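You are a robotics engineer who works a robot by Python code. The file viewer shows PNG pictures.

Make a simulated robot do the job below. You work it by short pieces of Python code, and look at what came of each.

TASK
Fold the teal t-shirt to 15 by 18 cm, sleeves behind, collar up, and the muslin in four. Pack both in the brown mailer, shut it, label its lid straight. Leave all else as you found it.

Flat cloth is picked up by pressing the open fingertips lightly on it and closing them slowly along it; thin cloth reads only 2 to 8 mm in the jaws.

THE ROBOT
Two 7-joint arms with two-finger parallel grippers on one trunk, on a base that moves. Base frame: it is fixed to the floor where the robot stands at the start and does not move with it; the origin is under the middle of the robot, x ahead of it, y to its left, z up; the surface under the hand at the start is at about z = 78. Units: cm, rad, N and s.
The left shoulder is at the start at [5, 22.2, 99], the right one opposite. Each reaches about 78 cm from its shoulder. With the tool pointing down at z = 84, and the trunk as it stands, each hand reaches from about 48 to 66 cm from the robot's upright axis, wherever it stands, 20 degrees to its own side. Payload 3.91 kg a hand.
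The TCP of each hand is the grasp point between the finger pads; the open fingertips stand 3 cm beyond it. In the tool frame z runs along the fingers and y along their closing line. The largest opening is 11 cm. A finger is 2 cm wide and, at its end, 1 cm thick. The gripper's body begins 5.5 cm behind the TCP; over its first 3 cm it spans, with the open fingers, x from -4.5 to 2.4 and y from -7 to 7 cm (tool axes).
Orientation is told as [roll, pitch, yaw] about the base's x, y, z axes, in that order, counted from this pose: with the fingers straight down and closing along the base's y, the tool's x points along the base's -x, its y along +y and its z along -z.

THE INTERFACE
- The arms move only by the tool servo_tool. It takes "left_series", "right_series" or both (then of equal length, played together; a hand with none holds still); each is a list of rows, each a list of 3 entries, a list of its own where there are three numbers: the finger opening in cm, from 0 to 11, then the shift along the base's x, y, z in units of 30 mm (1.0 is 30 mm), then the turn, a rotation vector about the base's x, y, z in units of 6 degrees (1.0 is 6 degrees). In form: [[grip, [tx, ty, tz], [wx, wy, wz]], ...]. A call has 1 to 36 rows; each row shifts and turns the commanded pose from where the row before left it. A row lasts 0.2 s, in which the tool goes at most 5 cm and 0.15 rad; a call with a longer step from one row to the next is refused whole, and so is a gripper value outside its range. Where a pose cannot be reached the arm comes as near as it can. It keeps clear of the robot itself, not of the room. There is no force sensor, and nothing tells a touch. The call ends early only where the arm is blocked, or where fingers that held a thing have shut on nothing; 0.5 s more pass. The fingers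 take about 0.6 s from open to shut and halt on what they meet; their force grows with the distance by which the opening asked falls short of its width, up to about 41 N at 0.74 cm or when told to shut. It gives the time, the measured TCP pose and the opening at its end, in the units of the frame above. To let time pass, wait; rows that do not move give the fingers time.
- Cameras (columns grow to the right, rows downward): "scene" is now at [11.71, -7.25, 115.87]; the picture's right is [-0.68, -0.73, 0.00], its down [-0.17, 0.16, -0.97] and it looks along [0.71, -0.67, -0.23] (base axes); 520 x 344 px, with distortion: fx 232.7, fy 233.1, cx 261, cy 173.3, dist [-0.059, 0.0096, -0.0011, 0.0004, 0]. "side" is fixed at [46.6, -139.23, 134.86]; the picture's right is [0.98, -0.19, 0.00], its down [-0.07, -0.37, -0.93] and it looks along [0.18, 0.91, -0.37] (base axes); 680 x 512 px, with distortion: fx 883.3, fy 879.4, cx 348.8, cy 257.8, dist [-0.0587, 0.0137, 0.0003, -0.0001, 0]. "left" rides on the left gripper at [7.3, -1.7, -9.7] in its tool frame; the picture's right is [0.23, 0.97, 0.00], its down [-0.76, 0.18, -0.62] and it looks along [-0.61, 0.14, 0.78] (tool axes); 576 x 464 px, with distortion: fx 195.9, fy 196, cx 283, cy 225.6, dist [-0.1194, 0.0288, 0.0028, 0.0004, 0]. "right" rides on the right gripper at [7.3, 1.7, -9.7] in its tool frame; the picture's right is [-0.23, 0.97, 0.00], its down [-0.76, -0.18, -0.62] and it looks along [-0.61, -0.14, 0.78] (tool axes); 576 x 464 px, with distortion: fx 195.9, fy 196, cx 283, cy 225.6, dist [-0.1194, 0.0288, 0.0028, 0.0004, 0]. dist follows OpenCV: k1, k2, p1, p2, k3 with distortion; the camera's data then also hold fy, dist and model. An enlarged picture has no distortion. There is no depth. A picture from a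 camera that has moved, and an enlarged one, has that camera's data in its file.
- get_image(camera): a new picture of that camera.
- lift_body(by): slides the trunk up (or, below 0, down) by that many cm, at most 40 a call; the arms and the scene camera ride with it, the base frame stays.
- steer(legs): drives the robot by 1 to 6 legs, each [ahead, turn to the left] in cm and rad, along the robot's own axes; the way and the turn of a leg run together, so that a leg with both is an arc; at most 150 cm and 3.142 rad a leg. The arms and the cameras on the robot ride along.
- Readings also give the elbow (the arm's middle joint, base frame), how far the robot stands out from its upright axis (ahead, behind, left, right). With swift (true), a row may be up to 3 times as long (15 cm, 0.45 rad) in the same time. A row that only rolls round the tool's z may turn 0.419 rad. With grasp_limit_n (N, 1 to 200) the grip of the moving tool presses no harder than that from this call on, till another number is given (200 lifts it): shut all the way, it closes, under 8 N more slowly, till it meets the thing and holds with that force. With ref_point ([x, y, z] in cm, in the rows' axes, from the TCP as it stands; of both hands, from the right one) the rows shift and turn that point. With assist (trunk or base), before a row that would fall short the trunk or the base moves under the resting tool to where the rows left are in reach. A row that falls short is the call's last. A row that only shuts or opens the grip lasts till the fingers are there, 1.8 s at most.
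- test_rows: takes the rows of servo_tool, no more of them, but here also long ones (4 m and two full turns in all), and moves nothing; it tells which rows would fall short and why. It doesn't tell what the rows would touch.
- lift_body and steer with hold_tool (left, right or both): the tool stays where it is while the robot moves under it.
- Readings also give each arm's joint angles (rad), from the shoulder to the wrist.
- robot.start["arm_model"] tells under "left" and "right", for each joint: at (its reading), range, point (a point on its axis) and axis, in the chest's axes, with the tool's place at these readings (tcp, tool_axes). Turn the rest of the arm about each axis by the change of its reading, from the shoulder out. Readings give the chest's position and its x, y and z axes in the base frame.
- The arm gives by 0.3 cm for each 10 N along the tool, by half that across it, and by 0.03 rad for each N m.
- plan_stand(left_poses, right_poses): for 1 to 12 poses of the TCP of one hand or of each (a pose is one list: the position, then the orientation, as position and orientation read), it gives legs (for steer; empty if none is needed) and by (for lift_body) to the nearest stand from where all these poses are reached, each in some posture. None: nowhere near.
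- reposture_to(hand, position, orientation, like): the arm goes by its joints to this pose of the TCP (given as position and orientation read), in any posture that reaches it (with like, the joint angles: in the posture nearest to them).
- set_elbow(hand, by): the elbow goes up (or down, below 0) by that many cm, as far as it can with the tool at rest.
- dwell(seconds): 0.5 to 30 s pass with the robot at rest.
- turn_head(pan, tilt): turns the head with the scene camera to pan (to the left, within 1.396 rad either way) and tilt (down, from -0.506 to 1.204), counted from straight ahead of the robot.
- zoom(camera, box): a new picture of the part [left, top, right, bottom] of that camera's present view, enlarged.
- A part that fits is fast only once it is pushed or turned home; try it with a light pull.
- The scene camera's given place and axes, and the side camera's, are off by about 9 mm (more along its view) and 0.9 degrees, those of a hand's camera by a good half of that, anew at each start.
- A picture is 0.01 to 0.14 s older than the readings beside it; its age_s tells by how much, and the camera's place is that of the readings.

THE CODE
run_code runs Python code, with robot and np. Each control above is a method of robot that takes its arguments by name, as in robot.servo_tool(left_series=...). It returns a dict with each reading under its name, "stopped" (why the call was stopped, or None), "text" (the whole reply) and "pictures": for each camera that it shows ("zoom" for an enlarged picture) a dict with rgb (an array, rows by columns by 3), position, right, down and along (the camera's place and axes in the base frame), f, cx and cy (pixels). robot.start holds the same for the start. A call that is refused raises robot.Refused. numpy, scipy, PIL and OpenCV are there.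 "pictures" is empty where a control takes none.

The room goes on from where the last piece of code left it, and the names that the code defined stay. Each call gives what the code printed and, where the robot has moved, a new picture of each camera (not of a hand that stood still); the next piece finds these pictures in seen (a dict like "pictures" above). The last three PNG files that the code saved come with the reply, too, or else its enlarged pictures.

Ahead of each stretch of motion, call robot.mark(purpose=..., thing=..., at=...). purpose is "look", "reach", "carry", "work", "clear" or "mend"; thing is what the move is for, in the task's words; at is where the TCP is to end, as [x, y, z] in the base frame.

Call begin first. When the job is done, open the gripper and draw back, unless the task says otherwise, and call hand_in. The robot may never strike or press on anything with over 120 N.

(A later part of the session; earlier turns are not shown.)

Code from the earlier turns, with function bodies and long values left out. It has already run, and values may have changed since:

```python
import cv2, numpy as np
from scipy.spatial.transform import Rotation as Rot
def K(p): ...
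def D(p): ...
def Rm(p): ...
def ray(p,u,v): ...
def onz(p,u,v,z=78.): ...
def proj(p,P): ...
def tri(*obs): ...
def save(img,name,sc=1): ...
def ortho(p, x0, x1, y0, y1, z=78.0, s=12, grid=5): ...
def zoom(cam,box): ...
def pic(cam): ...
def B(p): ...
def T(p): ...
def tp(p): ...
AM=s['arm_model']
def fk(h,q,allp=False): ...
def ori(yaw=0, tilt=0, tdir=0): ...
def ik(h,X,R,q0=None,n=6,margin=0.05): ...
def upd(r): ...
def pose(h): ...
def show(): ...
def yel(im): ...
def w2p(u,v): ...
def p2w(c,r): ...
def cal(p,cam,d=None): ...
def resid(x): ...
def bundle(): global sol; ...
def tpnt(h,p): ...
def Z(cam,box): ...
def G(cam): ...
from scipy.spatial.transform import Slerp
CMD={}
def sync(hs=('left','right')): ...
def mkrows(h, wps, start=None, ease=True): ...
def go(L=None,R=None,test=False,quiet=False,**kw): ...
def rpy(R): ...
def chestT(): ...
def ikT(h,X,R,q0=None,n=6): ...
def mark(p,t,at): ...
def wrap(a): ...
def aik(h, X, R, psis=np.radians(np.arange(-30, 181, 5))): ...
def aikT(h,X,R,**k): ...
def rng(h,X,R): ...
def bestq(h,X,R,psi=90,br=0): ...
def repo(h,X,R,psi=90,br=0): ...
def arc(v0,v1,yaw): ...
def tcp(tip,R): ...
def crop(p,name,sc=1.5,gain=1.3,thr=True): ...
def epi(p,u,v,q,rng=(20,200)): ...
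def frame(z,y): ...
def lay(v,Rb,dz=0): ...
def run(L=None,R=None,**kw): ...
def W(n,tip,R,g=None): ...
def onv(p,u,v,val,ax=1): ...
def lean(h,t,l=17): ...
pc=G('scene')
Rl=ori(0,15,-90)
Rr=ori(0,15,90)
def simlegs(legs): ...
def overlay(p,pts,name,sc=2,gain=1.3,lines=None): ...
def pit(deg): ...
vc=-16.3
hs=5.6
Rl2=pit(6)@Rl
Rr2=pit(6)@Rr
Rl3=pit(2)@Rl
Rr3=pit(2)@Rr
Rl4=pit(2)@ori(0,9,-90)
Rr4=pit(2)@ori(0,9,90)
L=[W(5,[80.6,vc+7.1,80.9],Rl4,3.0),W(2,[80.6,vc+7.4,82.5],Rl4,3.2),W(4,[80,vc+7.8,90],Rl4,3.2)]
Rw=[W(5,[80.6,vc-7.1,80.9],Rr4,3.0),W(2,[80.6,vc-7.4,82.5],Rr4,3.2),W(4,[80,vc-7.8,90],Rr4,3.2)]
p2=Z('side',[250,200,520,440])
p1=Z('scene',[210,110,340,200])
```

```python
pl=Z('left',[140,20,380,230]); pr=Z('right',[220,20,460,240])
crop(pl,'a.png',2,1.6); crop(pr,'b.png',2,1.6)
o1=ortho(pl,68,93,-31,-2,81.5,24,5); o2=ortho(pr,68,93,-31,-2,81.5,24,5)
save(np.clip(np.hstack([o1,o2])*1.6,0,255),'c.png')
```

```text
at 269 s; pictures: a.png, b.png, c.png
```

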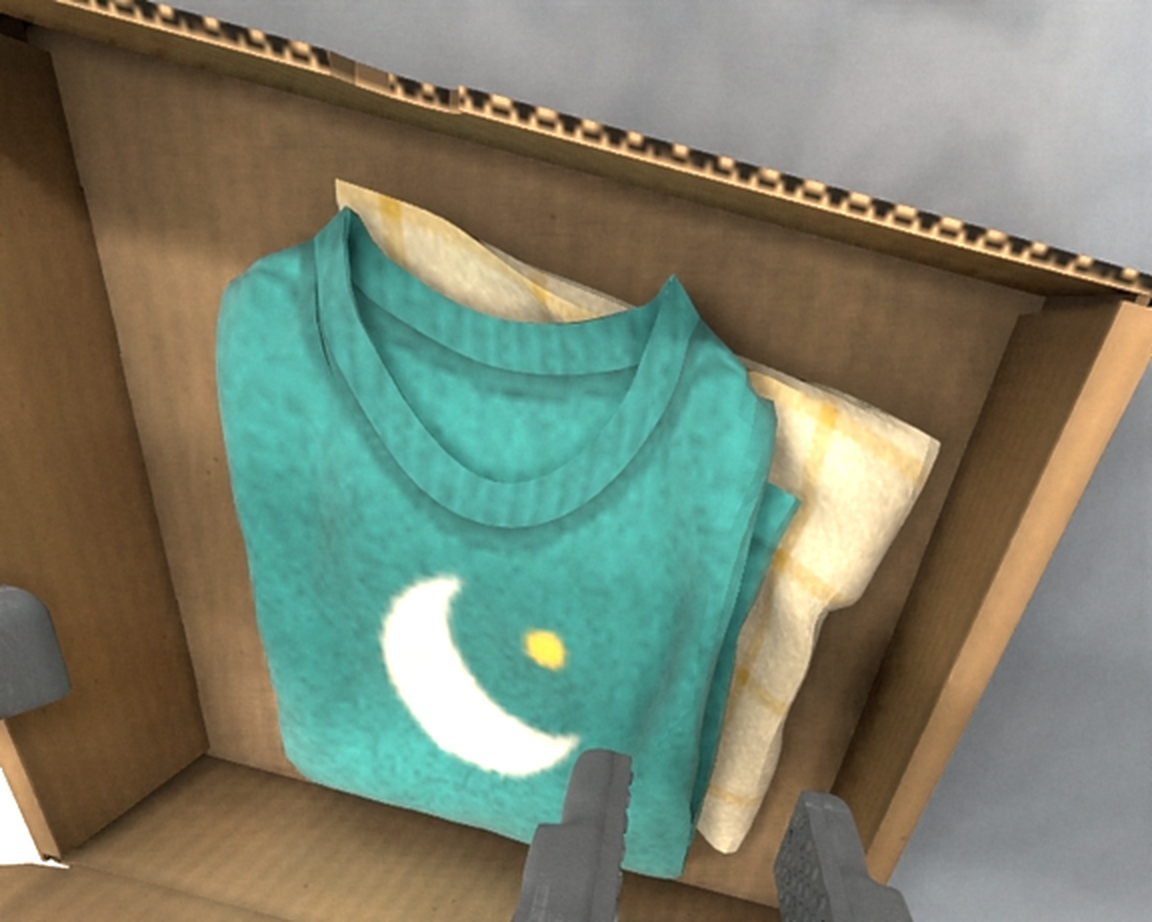

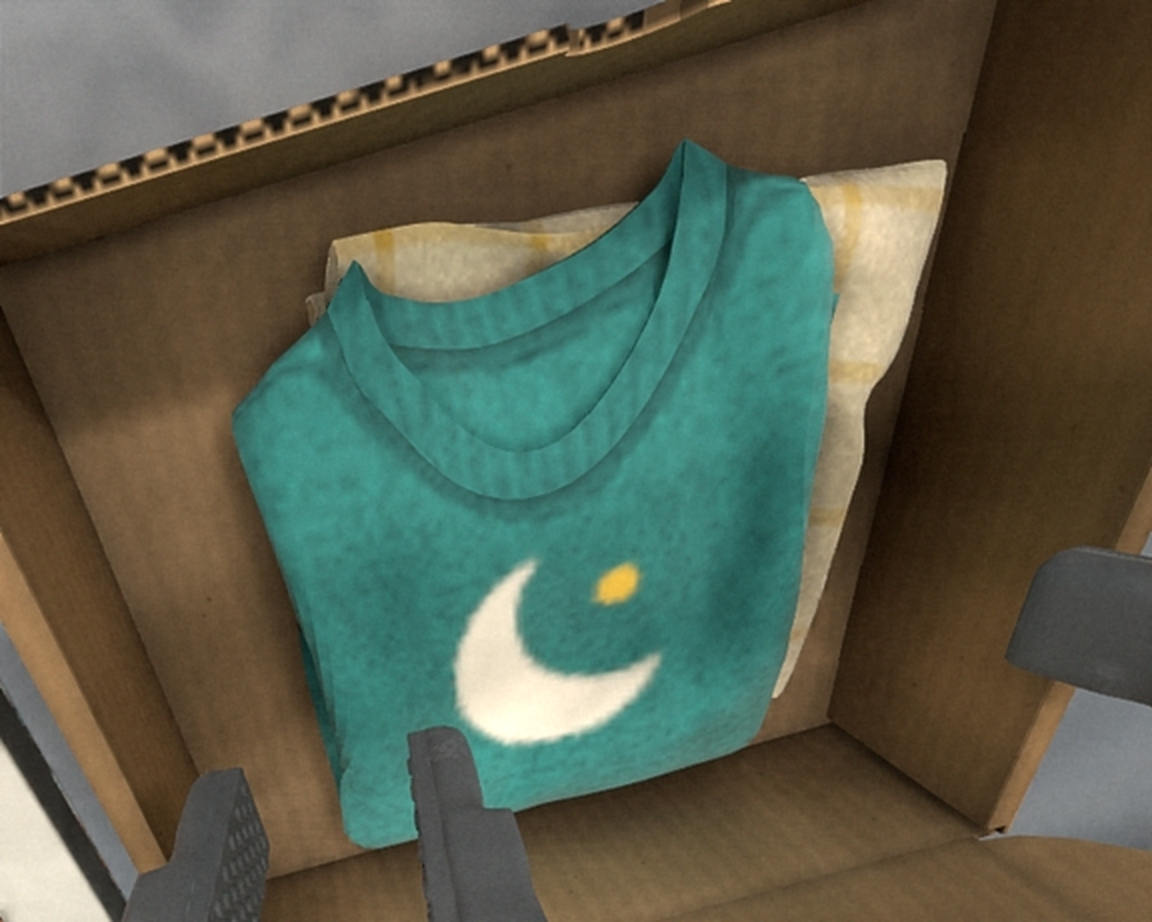

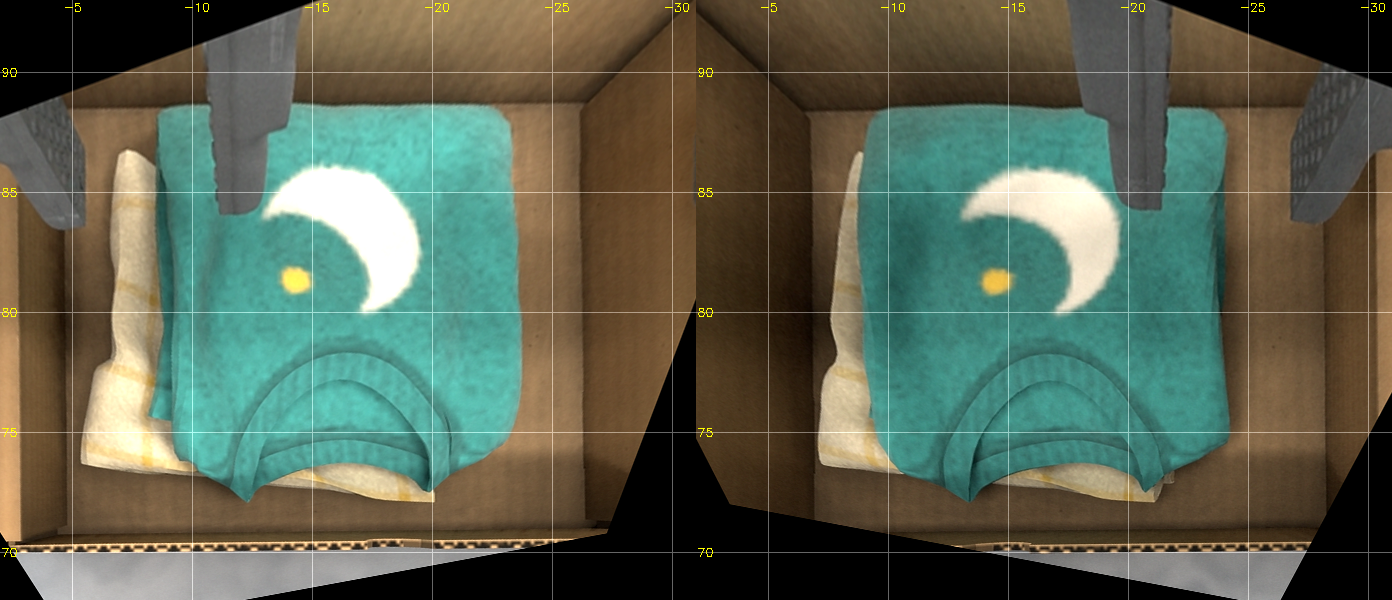

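```python
h=lambda x:x/2-.25
print('collarL',tri((pl,h(674),h(276)),(pr,h(686),h(140))))
print('collarR',tri((pl,h(347),h(208)),(pr,h(355),h(261))))
print('dot',tri((pl,h(545),h(649)),(pr,h(617),h(584))))
print('hem corner L',tri((pl,h(800),h(502)),(pr,h(838),h(296))))
print('shoulderR',tri((pl,h(228),h(285)),(pr,h(234),h(413))))
print('far corner R',tri((pl,h(297),h(768)),(pr,h(355),h(843))))
print('far corner L',tri((pl,h(682),h(877)),(pr,h(757),h(742))))
for v in(-11,-14,-17): 
    print(onv(p2,761/1.5,500/1.5,v).round(1),onv(p2,762/1.5,560/1.5,v).round(1))
print('left ridge',onv(p2,560/1.5,411/1.5,-9.3).round(1))
for z in (79.5,80.2,81): print(z,onz(pl,h(450),h(820),z).round(1),onz(pr,h(600),h(790),z).round(1))
```

```text
collarL (array([ 72.09, -12.56,  80.02]), [0.01, 0.01])
collarR (array([ 72.54, -20.49,  80.32]), [0.02, 0.02])
dot (array([ 81.4 , -14.41,  81.24]), [0.04, 0.04])
hem corner L (array([75.92, -8.17, 80.08]), [0.03, 0.03])
shoulderR (array([ 74.77, -24.08,  79.91]), [0.0, 0.0])
far corner R (array([ 89.25, -23.85,  80.01]), [0.07, 0.07])
far corner L (array([89.06, -8.5 , 80.55]), [0.04, 0.04])
[ 89.7 -11.   79.3] [ 89.9 -11.   76.4]
[ 89.7 -14.   80.8] [ 89.9 -14.   78.1]
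[ 89.7 -17.   82.4] [ 89.8 -17.   79.7]
left ridge [81.1 -9.3 82.1]
79.5 [ 90.2 -18.   79.5] [ 90.2 -14.   79.5]
80.2 [ 89.6 -17.7  80.2] [ 89.6 -14.3  80.2]
81 [ 89.  -17.4  81. ] [ 89.  -14.7  81. ]
at 269 s; pictures: none, as the robot has not moved
```

```python
def orthoU(p,v0,v1,z0,z1,u=91.3,s=20,slope=0.,grid=5):
    vs=v1-(np.arange(int((v1-v0)*s))+.5)/s; zs=z1-(np.arange(int((z1-z0)*s))+.5)/s
    Zz,V=np.meshgrid(zs,vs,indexing='ij')
    uv=proj(p,np.stack([u+slope*(Zz.ravel()-85.8),V.ravel(),Zz.ravel()],1)).astype(np.float32)
    im=cv2.remap(p['rgb'],uv[:,0].reshape(V.shape),uv[:,1].reshape(V.shape),cv2.INTER_CUBIC).copy()
    im=np.clip(im*1.4,0,255).astype(np.uint8); ov=im.copy()
    for z in np.arange(np.ceil(z0/grid)*grid,z1,grid):
        r=int((z1-z)*s); cv2.line(ov,(0,r),(im.shape[1],r),(255,255,255),1); cv2.putText(ov,'%g'%z,(1,r+4),0,.5,(255,0,0),2)
    for v in np.arange(np.ceil(v0/grid)*grid,v1,grid):
        c=int((v1-v)*s); cv2.line(ov,(c,0),(c,im.shape[0]),(255,255,255),1); cv2.putText(ov,'%g'%v,(c-9,13),0,.5,(255,0,0),2)
    return cv2.addWeighted(im,.6,ov,.4,0)
pA=Z('scene',[170,0,380,150]); 
save(orthoU(pA,-40,7,82,117,91.3,22),'a.png')
save(orthoU(pc,-40,7,82,117,91.3,22),'b.png')
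pS=Z('side',[400,80,580,400]); crop(pS,'c.png',2)
```

```text
at 269 s; pictures: a.png, b.png, c.png
```

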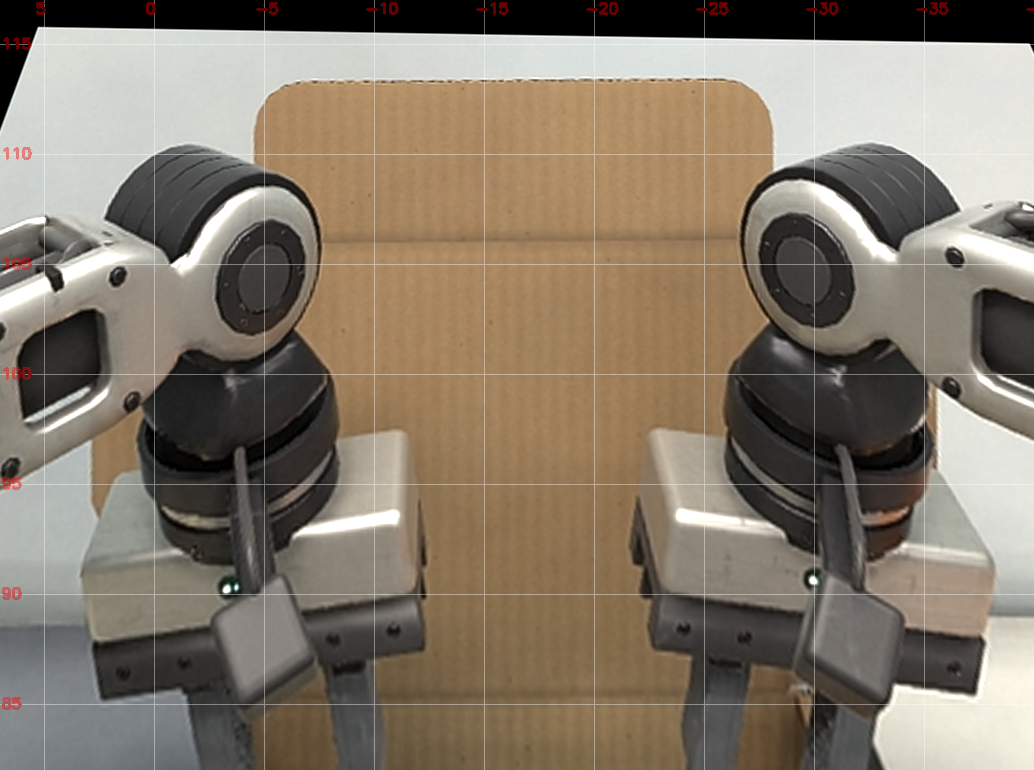

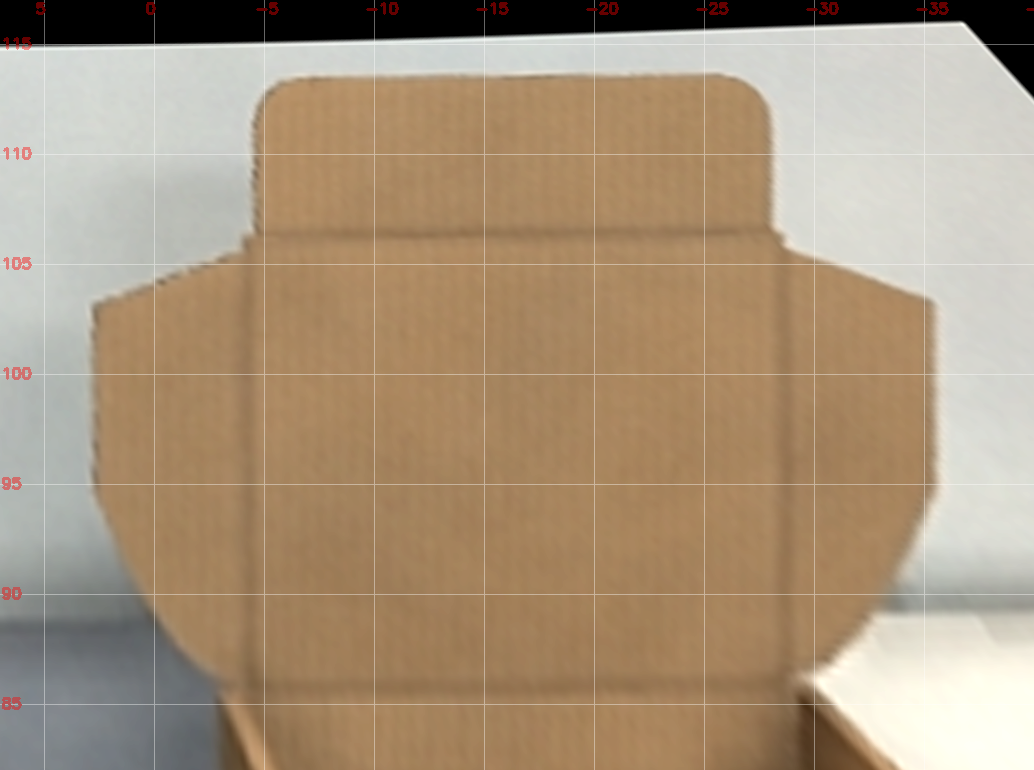

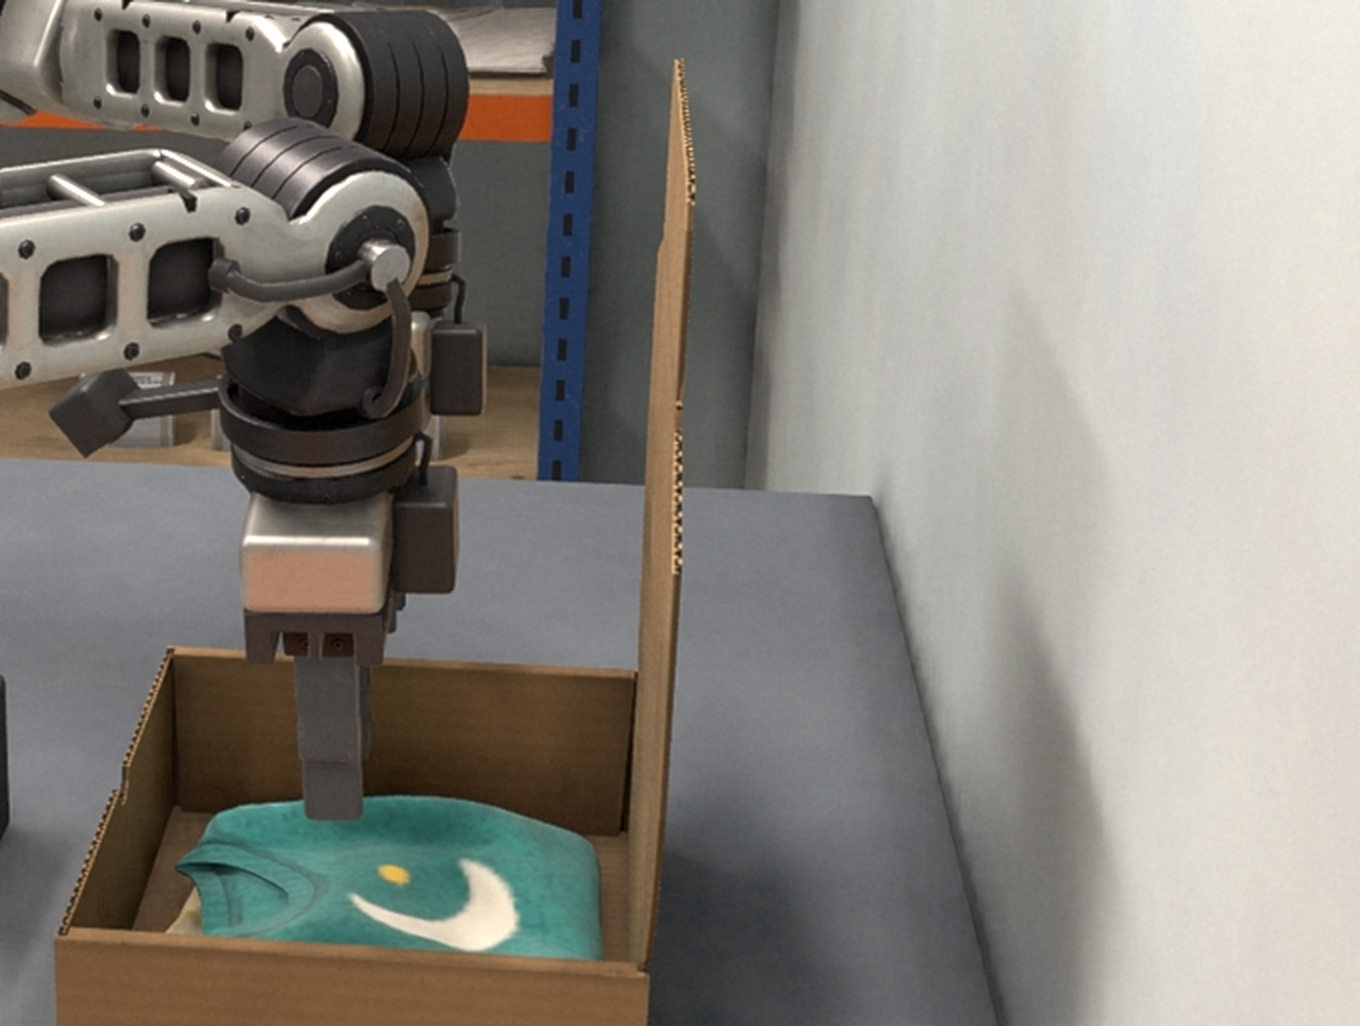

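```python
for nm,(x,y),v in [('flap top L',(679,60),-6.3),('flap top R',(692,203),-26.3),('wing R top',(679,433),-35.6),('wing R low',(677,572),-35.6),('wing L top',(657,262),2.7),('hinge R',(645,966),-29)]:
    print(nm,onv(pS,h(x),h(y),v).round(1))
print('muslin corner',tri((pl,h(938),h(442)),(pr,h(946),h(162))))
print('inner far-left floor',tri((pl,h(831),h(795)),(pr,h(832),h(722))), onz(pr,h(832),h(722),78.3), onz(pl,h(208),h(753),78.3))
print('rim back R', onz(pl,h(55),h(858),85.7),'rim back L',onz(pr,h(998),h(830),85.7))
print('front rim', [onz(pl,h(x),h(y),85.7).round(2) for x,y in[(200,18),(700,160),(1130,282)]],[onz(pr,h(x),h(y),85.7).round(2) for x,y in[(10,205),(300,118)]])
for j in robot.start['arm_model']['right']['joints'] if isinstance(robot.start['arm_model']['right'],dict) and 'joints' in robot.start['arm_model']['right'] else []: print(j['range'])
```

```text
flap top L [ 91.2  -6.3 113.3]
flap top R [ 91.4 -26.3 112.5]
wing R top [ 91.1 -35.6 107.7]
wing R low [ 91.3 -35.6 103.2]
wing L top [ 90.9   2.7 102.7]
hinge R [ 91.2 -29.   85.6]
muslin corner (array([73.89, -5.08, 78.98]), [0.02, 0.02])
inner far-left floor (array([87.12, -4.81, 79.51]), [2.39, 2.39]) [90.9153613  -3.64917109 78.3       ] [ 91.15107879 -28.93049232  78.3       ]
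rim back R [ 91.57074585 -29.47717846  85.7       ] rim back L [91.31085422 -3.05929076 85.7       ]
front rim [array([ 70.53, -20.03,  85.7 ]), array([ 70.51, -11.45,  85.7 ]), array([70.49, -4.01, 85.7 ])] [array([ 70.64, -26.67,  85.7 ]), array([ 70.61, -21.93,  85.7 ])]
at 269 s; pictures: none, as the robot has not moved
```

```python
print(AM['right']['range'])
HU,HZ=91.25,85.7; SL=20.5
def es(th): t=np.radians(th); return np.array([-np.cos(t),0,np.sin(t)])
def ed(th): t=np.radians(th); return np.array([-np.sin(t),0,-np.cos(t)])
def lidp(th,s,d,v): return np.array([HU,v,HZ])+s*es(th)+d*ed(th)
def fdir(th,f): f=np.radians(f); return np.cos(f)*es(th)+np.sin(f)*ed(th)
def Rfw(el,side):  # tool forward, elevation el; camera to side (+1 left)
    e=np.radians(el); z=np.array([np.cos(e),0,np.sin(e)]); x=np.array([0,side,0.]); return np.c_[x,np.cross(z,x),z]
for hh in('right','left'):
  for side in(1,-1):
    print(hh,side)
    for f in(40,60,90,110,125):
        th=90; X=lidp(th,SL,0,-16.5)+5.2*fdir(th,f); R=Rfw(f-90,side)
        print(' ',f,X.round(1),rng(hh,X,R), [ (r[0].round(),r[2].round(2)) for r in aikT(hh,X,R) if r[1]==0 and abs(r[0]-70)<1])
```

```text
[[-1.15192, 2.96706], [-0.40143, 2.56563], [-2.56563, 2.56563], [0.03491, 2.51327], [-2.86234, 2.86234], [-2.00713, 2.00713], [-3.00197, 3.00197]]
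right 1
  40 [ 87.9 -16.5 110.2] [(0, 150, 31), (40, 150, 23)] [(np.float64(70.0), array([ 1.43,  0.19, -1.25,  1.28,  0.76, -1.42,  2.56]))]
  60 [ 86.7 -16.5 108.8] [(0, 155, 26), (0, 155, 19)] [(np.float64(70.0), array([ 1.23,  0.27, -1.25,  1.56,  0.28, -1.34,  2.75]))]
  90 [ 86.  -16.5 106.2] [(0, 155, 26), (0, 100, 21)] [(np.float64(70.0), array([ 0.91,  0.28, -1.25,  1.57, -0.58, -1.13,  3.04]))]
  110 [ 86.4 -16.5 104.4] [(0, 150, 31), (0, 140, 29)] [(np.float64(70.0), array([ 0.8 ,  0.2 , -1.24,  1.31, -1.22, -1.06, -2.83]))]
  125 [ 87.  -16.5 103.2] [(10, 150, 29), (0, 150, 31)] [(np.float64(70.0), array([ 0.79,  0.07, -1.25,  0.94, -1.64, -1.17, -2.43]))]
right -1
  40 [ 87.9 -16.5 110.2] [(0, 150, 31), (40, 150, 23)] [(np.float64(70.0), array([ 1.43,  0.19, -1.25,  1.28,  0.76, -1.42, -0.59]))]
  60 [ 86.7 -16.5 108.8] [(0, 155, 32), (0, 155, 13)] [(np.float64(70.0), array([ 1.23,  0.27, -1.25,  1.56,  0.28, -1.34, -0.4 ]))]
  90 [ 86.  -16.5 106.2] [(0, 155, 32), (0, 100, 15)] [(np.float64(70.0), array([ 0.91,  0.28, -1.25,  1.57, -0.58, -1.13, -0.11]))]
  110 [ 86.4 -16.5 104.4] [(0, 150, 31), (0, 140, 29)] [(np.float64(70.0), array([ 0.8 ,  0.2 , -1.24,  1.31, -1.22, -1.06,  0.31]))]
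  125 [ 87.  -16.5 103.2] [(10, 150, 29), (0, 150, 31)] [(np.float64(70.0), array([ 0.79,  0.07, -1.25,  0.94, -1.64, -1.17,  0.71]))]
left 1
  40 [ 87.9 -16.5 110.2] [(10, 155, 30), (45, 155, 23)] [(np.float64(70.0), array([ 1.45,  0.02, -1.27,  1.13,  0.72, -1.45, -0.51]))]
  60 [ 86.7 -16.5 108.8] [(10, 155, 30), (10, 155, 12)] [(np.float64(70.0), array([ 1.26,  0.1 , -1.28,  1.41,  0.23, -1.41, -0.33]))]
  90 [ 86.  -16.5 106.2] [(10, 160, 31), (10, 160, 12)] [(np.float64(70.0), array([ 0.94,  0.1 , -1.28,  1.42, -0.62, -1.23, -0.09]))]
  110 [ 86.4 -16.5 104.4] [(10, 155, 30), (10, 135, 26)] [(np.float64(70.0), array([ 0.82,  0.02, -1.27,  1.14, -1.22, -1.14,  0.28]))]
  125 [ 87.  -16.5 103.2] [(15, 150, 28), (15, 150, 28)] [(np.float64(70.0), array([ 0.83, -0.13, -1.26,  0.71, -1.63, -1.24,  0.69]))]
left -1
  40 [ 87.9 -16.5 110.2] [(10, 155, 30), (45, 155, 23)] [(np.float64(70.0), array([ 1.45,  0.02, -1.27,  1.13,  0.72, -1.45,  2.63]))]
  60 [ 86.7 -16.5 108.8] [(10, 155, 23), (10, 155, 19)] [(np.float64(70.0), array([ 1.26,  0.1 , -1.28,  1.41,  0.23, -1.41,  2.81]))]
  90 [ 86.  -16.5 106.2] [(10, 160, 24), (10, 160, 19)] [(np.float64(70.0), array([ 0.94,  0.1 , -1.28,  1.42, -0.62, -1.23,  3.05]))]
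  110 [ 86.4 -16.5 104.4] [(10, 155, 30), (10, 135, 26)] [(np.float64(70.0), array([ 0.82,  0.02, -1.27,  1.14, -1.22, -1.14, -2.86]))]
  125 [ 87.  -16.5 103.2] [(15, 150, 28), (15, 150, 28)] [(np.float64(70.0), array([ 0.83, -0.13, -1.26,  0.71, -1.63, -1.24, -2.45]))]
at 269 s; pictures: none, as the robot has not moved
```

```python
def Rwing(head,down):  # fingers toward heading, leaning down; closing axis horizontal, camera below
    a=np.radians(head); d=np.radians(down); z=np.array([np.cos(a)*np.cos(d),np.sin(a)*np.cos(d),-np.sin(d)])
    return frame(z,[-np.sin(a),np.cos(a),0])
print(Rwing(0,20)[:,0])
def forkP(E,dirv,zt,nt,g,ins=5.0,m=0.25):
    # TCP so that edge E lies m off the far finger's face, ins cm in from the tip
    return E+(ins-3)*zt-(g/2-m)*nt
Rf0=Rfw(-55,-1); zt=Rf0[:,2]; nt=np.array([-zt[2],0,zt[0]])
VF=-17.5
E=lidp(90,SL+7.2,0,VF)
P0=forkP(E,None,zt,nt,5.2,4.8,0.8); print(P0,'near tip',P0+3*zt-2.6*nt,'far tip',P0+3*zt+2.6*nt)
RwL=Rwing(-55,20)
L=[(7,[80.5,2,98],Slerp([0,1],Rot.from_matrix([CMD['left'][1],RwL]))(.5).as_matrix(),4.5),(7,[86.3,7.2,98.5],RwL,5.2)]
Rm=Slerp([0,1],Rot.from_matrix([CMD['right'][1],Rf0]))
Rw=[(7,[80.5,-22.5,108],Rm(.5).as_matrix(),4.5),(7,P0-7.5*zt,Rf0,5.2),(5,P0,Rf0,5.2)]
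mark('reach','brown mailer',P0)
run(L,Rw)
pS=Z('side',[400,40,600,240]); crop(pS,'c.png',1.5)
```

```text
[-0.34202014  0.         -0.93969262]
[ 90.80796391 -17.5        110.89308873] near tip [ 90.3988979  -17.5        106.94433387] far tip [ 94.65848853 -17.5        109.92693134]
rows 19 max step 2.53 0.121
every row is in reach
left err [ 0.    0.05 -0.04] ang 0.004
right err [ 0.02  0.08 -0.04] ang 0.004
left [86.3   7.25 98.46] z [ 0.54  -0.769 -0.341] y [ 0.818  0.576 -0.002] open 5.18 q [ 0.7   0.73 -0.64  1.28  1.94 -0.77 -1.13] elb [ 48.  28. 105.]
right [ 90.83 -17.42 110.85] z [ 0.572  0.004 -0.82 ] y [-0.82  -0.002 -0.572] open 5.15 q [ 1.61  0.14 -1.47  1.02  1.08 -1.28 -0.68] elb [ 60. -38. 123.]
base [ 25.7 -12.4] -1.9 chest [ 25.6 -12.3 121.9] t 273.2 stopped None
Traceback (most recent call last):
  File "code102", line 18, in <module>
    pS=Z('side',[400,40,600,240]); crop(pS,'c.png',1.5)
  File "code13", line 8, in Z
    def Z(cam,box): return cal(zoom(cam,box),cam)
                           ~~~^^^^^^^^^^^^^^^^^^^
  File "code11", line 32, in cal
    q=tp(p); R=Rm(q); q['position']=q['position']+R.T@d[:3]
               ~~^^^
TypeError: '<' not supported between instances of 'dict' and 'dict'
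at 273 s; pictures: scene, right, left, side, 381_zoom.png
```

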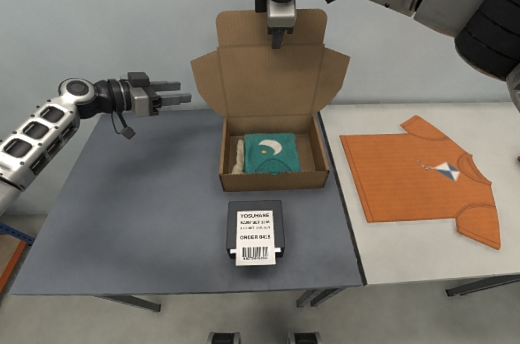

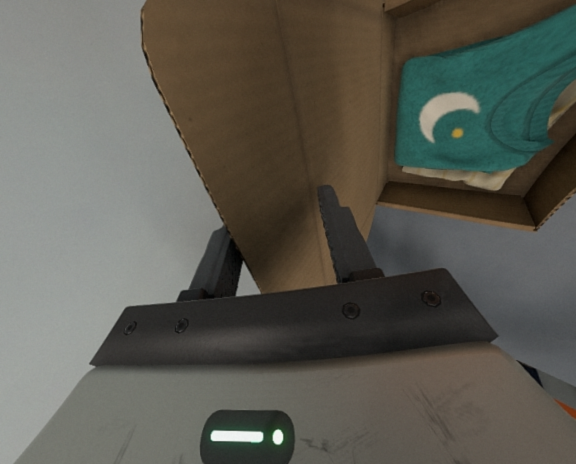

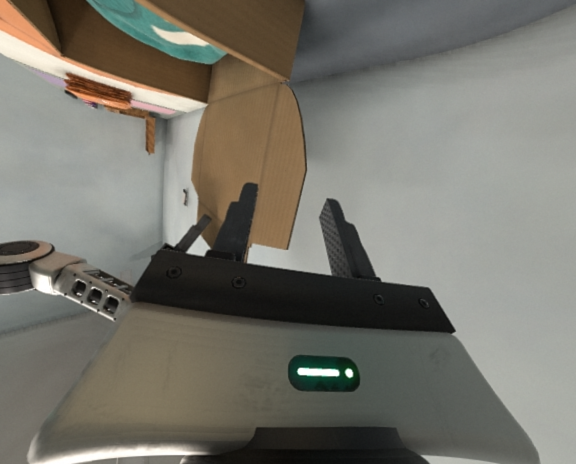

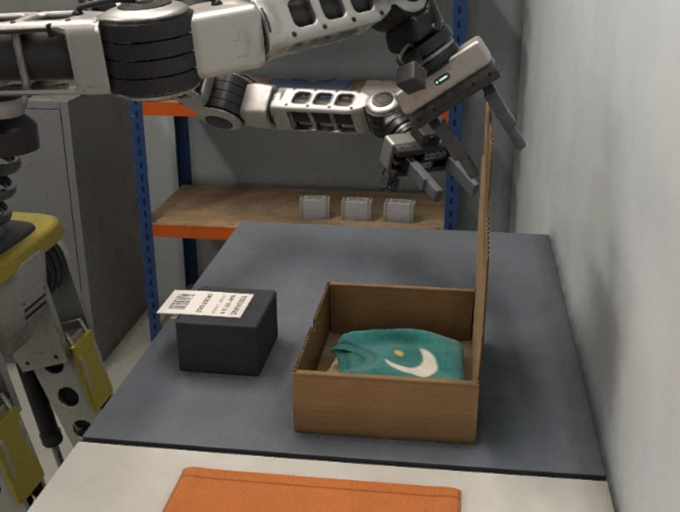

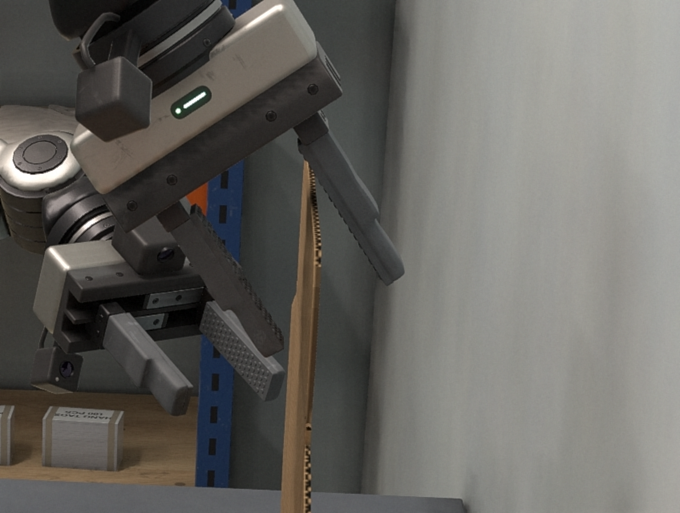

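```python
def Rm(p): return np.array([p['right'],p['down'],p['along']],float)
pS=Z('side',[400,40,600,240])
print('flap edge seen',onv(pS,319,255,-26.3).round(1))
C0=lidp(90,SL,0,VF)
def flapfork(f,el,gmin=0.8):
    R=Rfw(el,-1); z=R[:,2]; n=np.array([-z[2],0,z[0]])
    E_=C0+7.2*fdir(90,f); m=np.radians(el+90-f)
    ins=4.7
    # flap crosses the tip plane 'ins' further in; lateral offset ins*tan(m)
    g=max(gmin,0.3+0.5+ins*np.tan(m))
    P=E_+(ins-3)*z-(g/2-0.4)*n
    return P,R,g
wp=[]
for k,(f,el) in enumerate([(10,-53),(25,-48),(45,-38),(65,-25),(85,-5),(105,15),(120,30)]):
    P,R,g=flapfork(f,el); print(f,el,P.round(1),round(g,2))
    wp.append((2 if k<3 else 3,P,R,g))
mark('work','brown mailer',wp[-1][1])
go(R=wp,test=True)
```

```text
flap edge seen [ 91.4 -26.3 112.9]
10 -53 [ 90.1 -17.5 111.2] 3.19
25 -48 [ 88.8 -17.5 111. ] 2.24
45 -38 [ 87.3 -17.5 110. ] 1.38
65 -25 [ 86.3 -17.5 108.5] 0.8
85 -5 [ 85.8 -17.5 106.7] 0.8
105 15 [ 85.9 -17.5 104.8] 0.8
120 30 [ 86.5 -17.5 103.4] 0.8
rows 18 max step 0.89 0.116
every row is in reach
at 273 s; pictures: scene, side, 383_zoom.png
```

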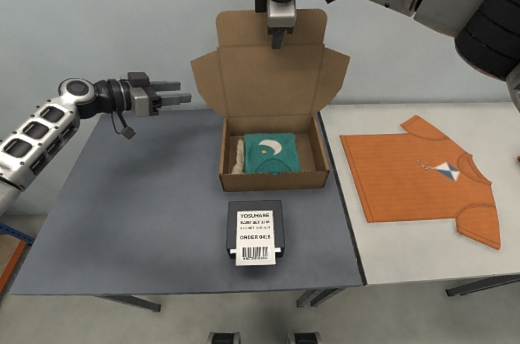

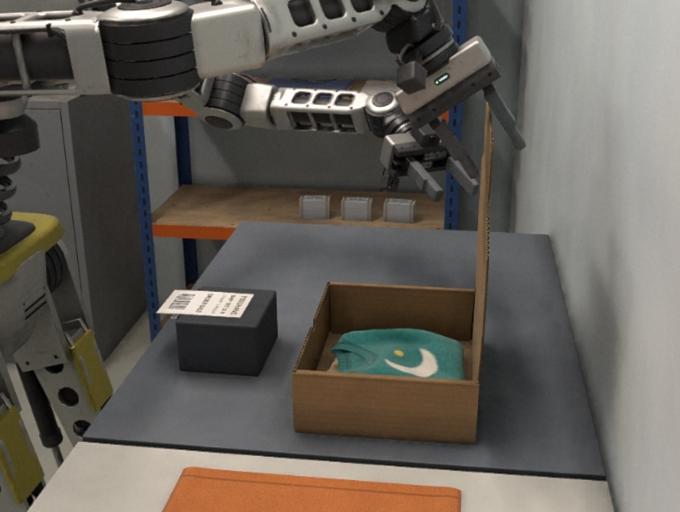

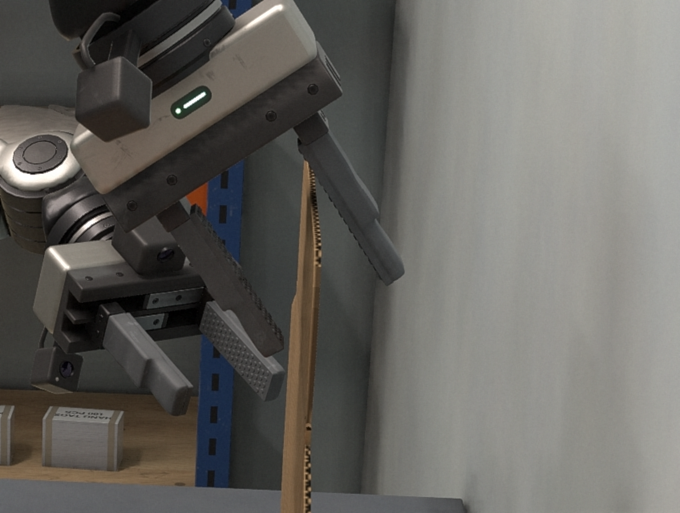

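```python
wp=[]
for n,f,el,gg in [(2,10,-53,None),(2,25,-48,None),(2,45,-38,None),(1,53,-32,0.8),(2,68,-22,0.8)]:
    P,R,g=flapfork(f,el); wp.append((n,P,R,gg or g))
mark('work','brown mailer',wp[-1][1])
go(R=wp)
pS=Z('side',[270,40,620,450]); crop(pS,'c.png',1.8)
```

```text
right err [ 0.07  0.01 -0.07] ang 0.007
left [86.29  7.23 98.43] z [ 0.54  -0.769 -0.341] y [ 0.818  0.576 -0.002] open 5.18 q [ 0.7   0.73 -0.64  1.28  1.94 -0.77 -1.13] elb [ 48.  28. 105.]
right [ 86.22 -17.49 108.19] z [ 0.925  0.002 -0.38 ] y [-0.38  -0.003 -0.925] open 0.86 q [ 1.49  0.36 -1.68  1.64  0.28 -1.24  0.01] elb [ 58. -44. 119.]
base [ 25.7 -12.4] -1.9 chest [ 25.6 -12.3 121.8] t 275.8 stopped None
at 276 s; pictures: scene, right, side, c.png
```

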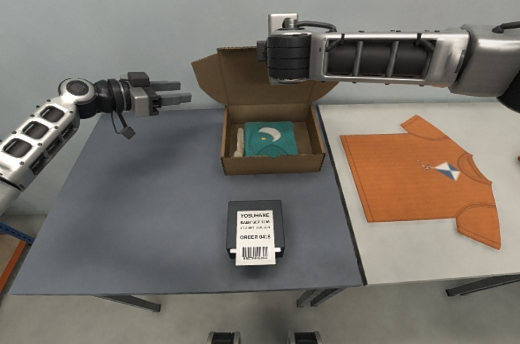

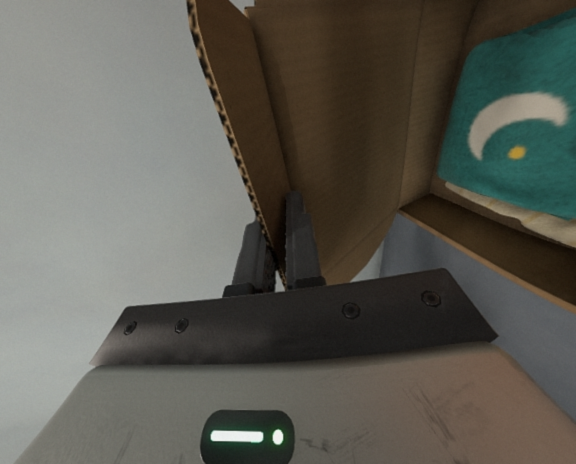

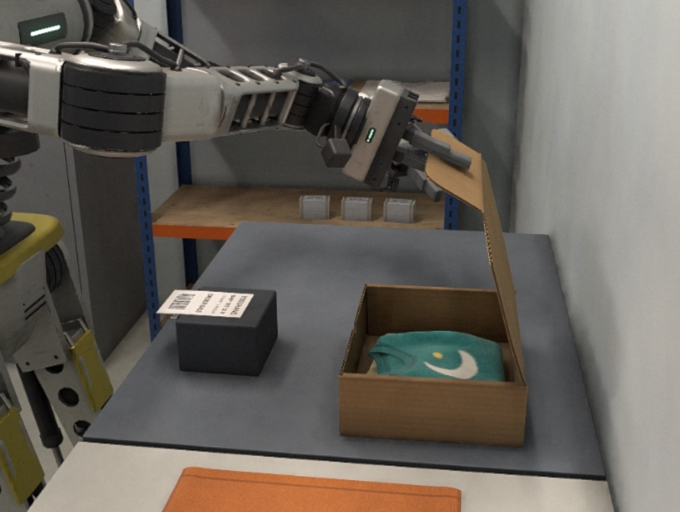

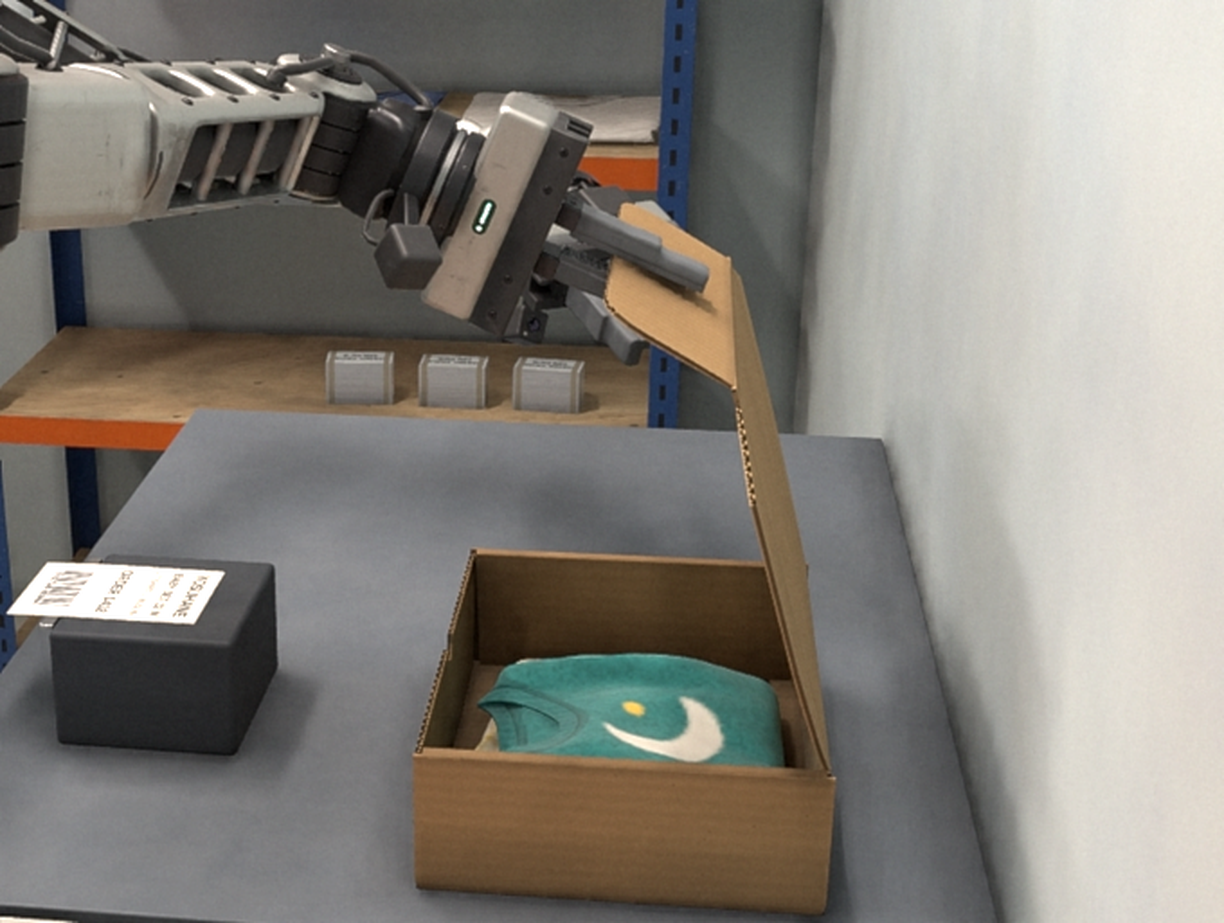

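```python
p1=Z('scene',[205,95,345,190]); crop(p1,'a.png',2)
p2=Z('side',[320,250,560,460]); crop(p2,'b.png',2)
```

```text
at 276 s; pictures: a.png, b.png
```

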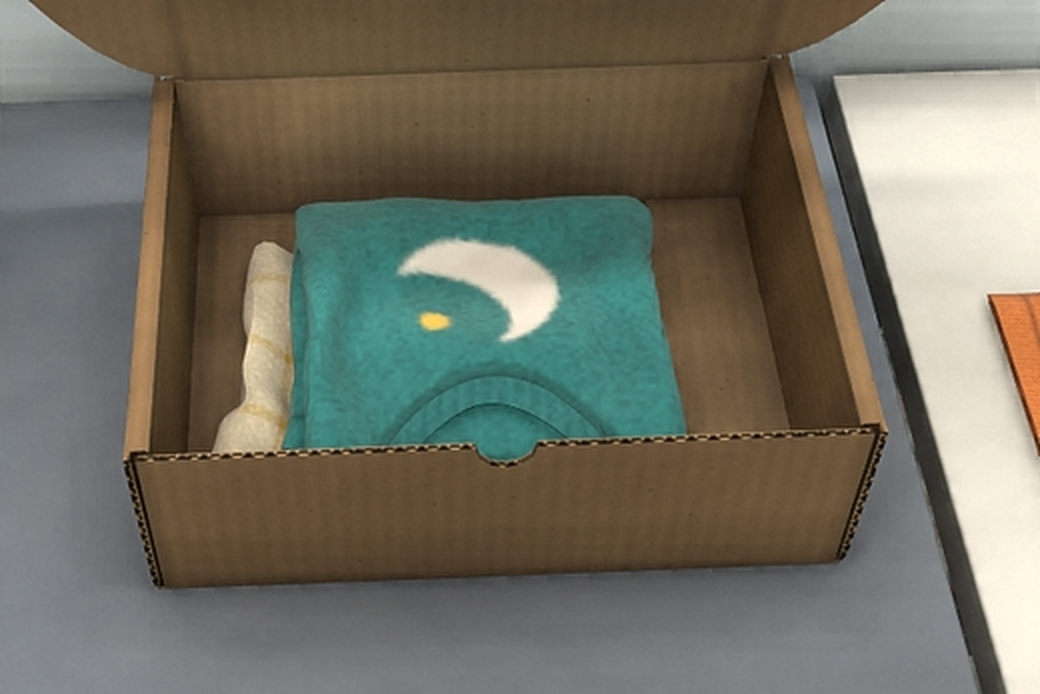

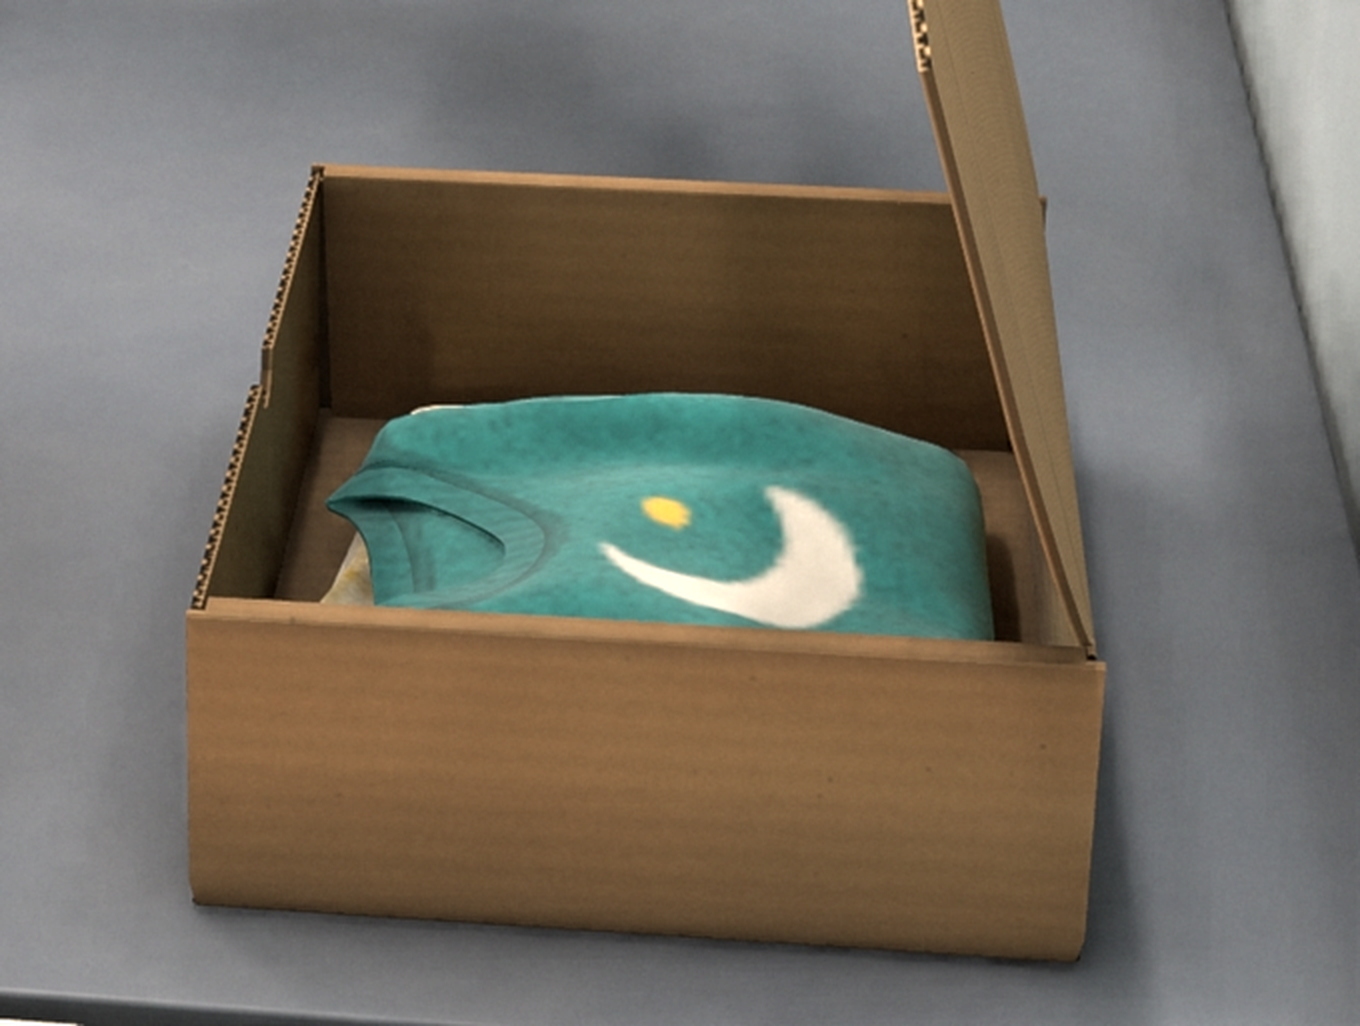

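```python
hh_=lambda x:x/2-.25
def t2(a,b): return tri((p1,hh_(a[0]),hh_(a[1])),(p2,hh_(b[0]),hh_(b[1])))
print('FR rim',t2((886,427),(187,611)),'FL rim',t2((126,455),(313,166)),'BR rim',t2((789,54),(1105,662)),'BL',t2((155,77),(1047,199)),'FR foot',t2((842,562),(194,902)))
print([onz(p1,hh_(x),hh_(y),85.8).round(2) for x,y in[(886,427),(126,455),(789,54),(155,77),(300,449)]])
print('crease R',onv(pS,735/1.8,388/1.8,-28.6).round(1),'crease L',onv(pS,729/1.8,257/1.8,-4.3).round(1))
Rh=frame([0,-.5,-.866],[1,0,0]); print(Rh[:,0])
for u in(76,70.5,68): print(rng('left',tcp([u,-9.5,83],Rh),Rh), bestq('left',tcp([u,-9.5,83],Rh),Rh,70).round(2))
print(np.degrees(np.linalg.norm(Rot.from_matrix(Rh@RwL.T).as_rotvec())))
```

```text
FR rim (array([ 75.63, -30.09,  85.94]), [0.07, 0.07]) FL rim (array([75.44, -3.25, 85.83]), [0.06, 0.06]) BR rim (array([ 96.65, -29.94,  85.9 ]), [0.09, 0.09]) BL (array([96.49, -2.94, 85.67]), [0.08, 0.08]) FR foot (array([ 75.65, -30.08,  77.92]), [0.04, 0.04])
[array([ 75.84, -30.13,  85.8 ]), array([75.54, -3.22, 85.8 ]), array([ 96.65, -29.98,  85.8 ]), array([96.2, -3. , 85.8]), array([75.59, -9.34, 85.8 ])]
crease R [ 90.8 -28.6 105.6] crease L [ 90.6  -4.3 105.6]
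[ 0.          0.86601905 -0.500011  ]
[(-20, 140, 33), (-5, 140, 30)] [ 0.93  0.44 -1.19  1.27  1.42 -1.12 -0.91]
[(-20, 140, 33), (-5, 140, 30)] [ 0.83  0.55 -1.16  1.55  1.3  -1.12 -0.75]
[(-15, 140, 32), (-5, 140, 30)] [ 0.78  0.59 -1.15  1.66  1.25 -1.12 -0.68]
52.673294340987134
at 276 s; pictures: none, as the robot has not moved
```

```python
zt=Rh[:,2]; tipF=np.array([75.65,-9.5,83.0])
mark('reach','brown mailer',tcp(tipF,Rh))
Lw=[W(8,tipF-7*zt,Rh,3.0),W(4,tipF,Rh,2.6)]
run(L=Lw)
p1=Z('scene',[170,60,350,195]); crop(p1,'a.png',2)
```

```text
rows 12 max step 2.85 0.115
every row is in reach
left err [-0.04  0.02 -0.06] ang 0.004
left [75.61 -7.98 85.54] z [-0.004 -0.499 -0.867] y [ 1.    -0.002 -0.003] open 2.69 q [ 0.92  0.45 -1.18  1.28  1.4  -1.13 -0.91] elb [ 54.  20. 106.]
right [ 86.23 -17.49 108.2 ] z [ 0.925  0.002 -0.38 ] y [-0.38  -0.005 -0.925] open 0.86 q [ 1.49  0.36 -1.69  1.64  0.28 -1.24  0.01] elb [ 58. -44. 120.]
base [ 25.7 -12.4] -1.9 chest [ 25.6 -12.3 122. ] t 278.6 stopped None
at 279 s; pictures: scene, left, side, a.png
```

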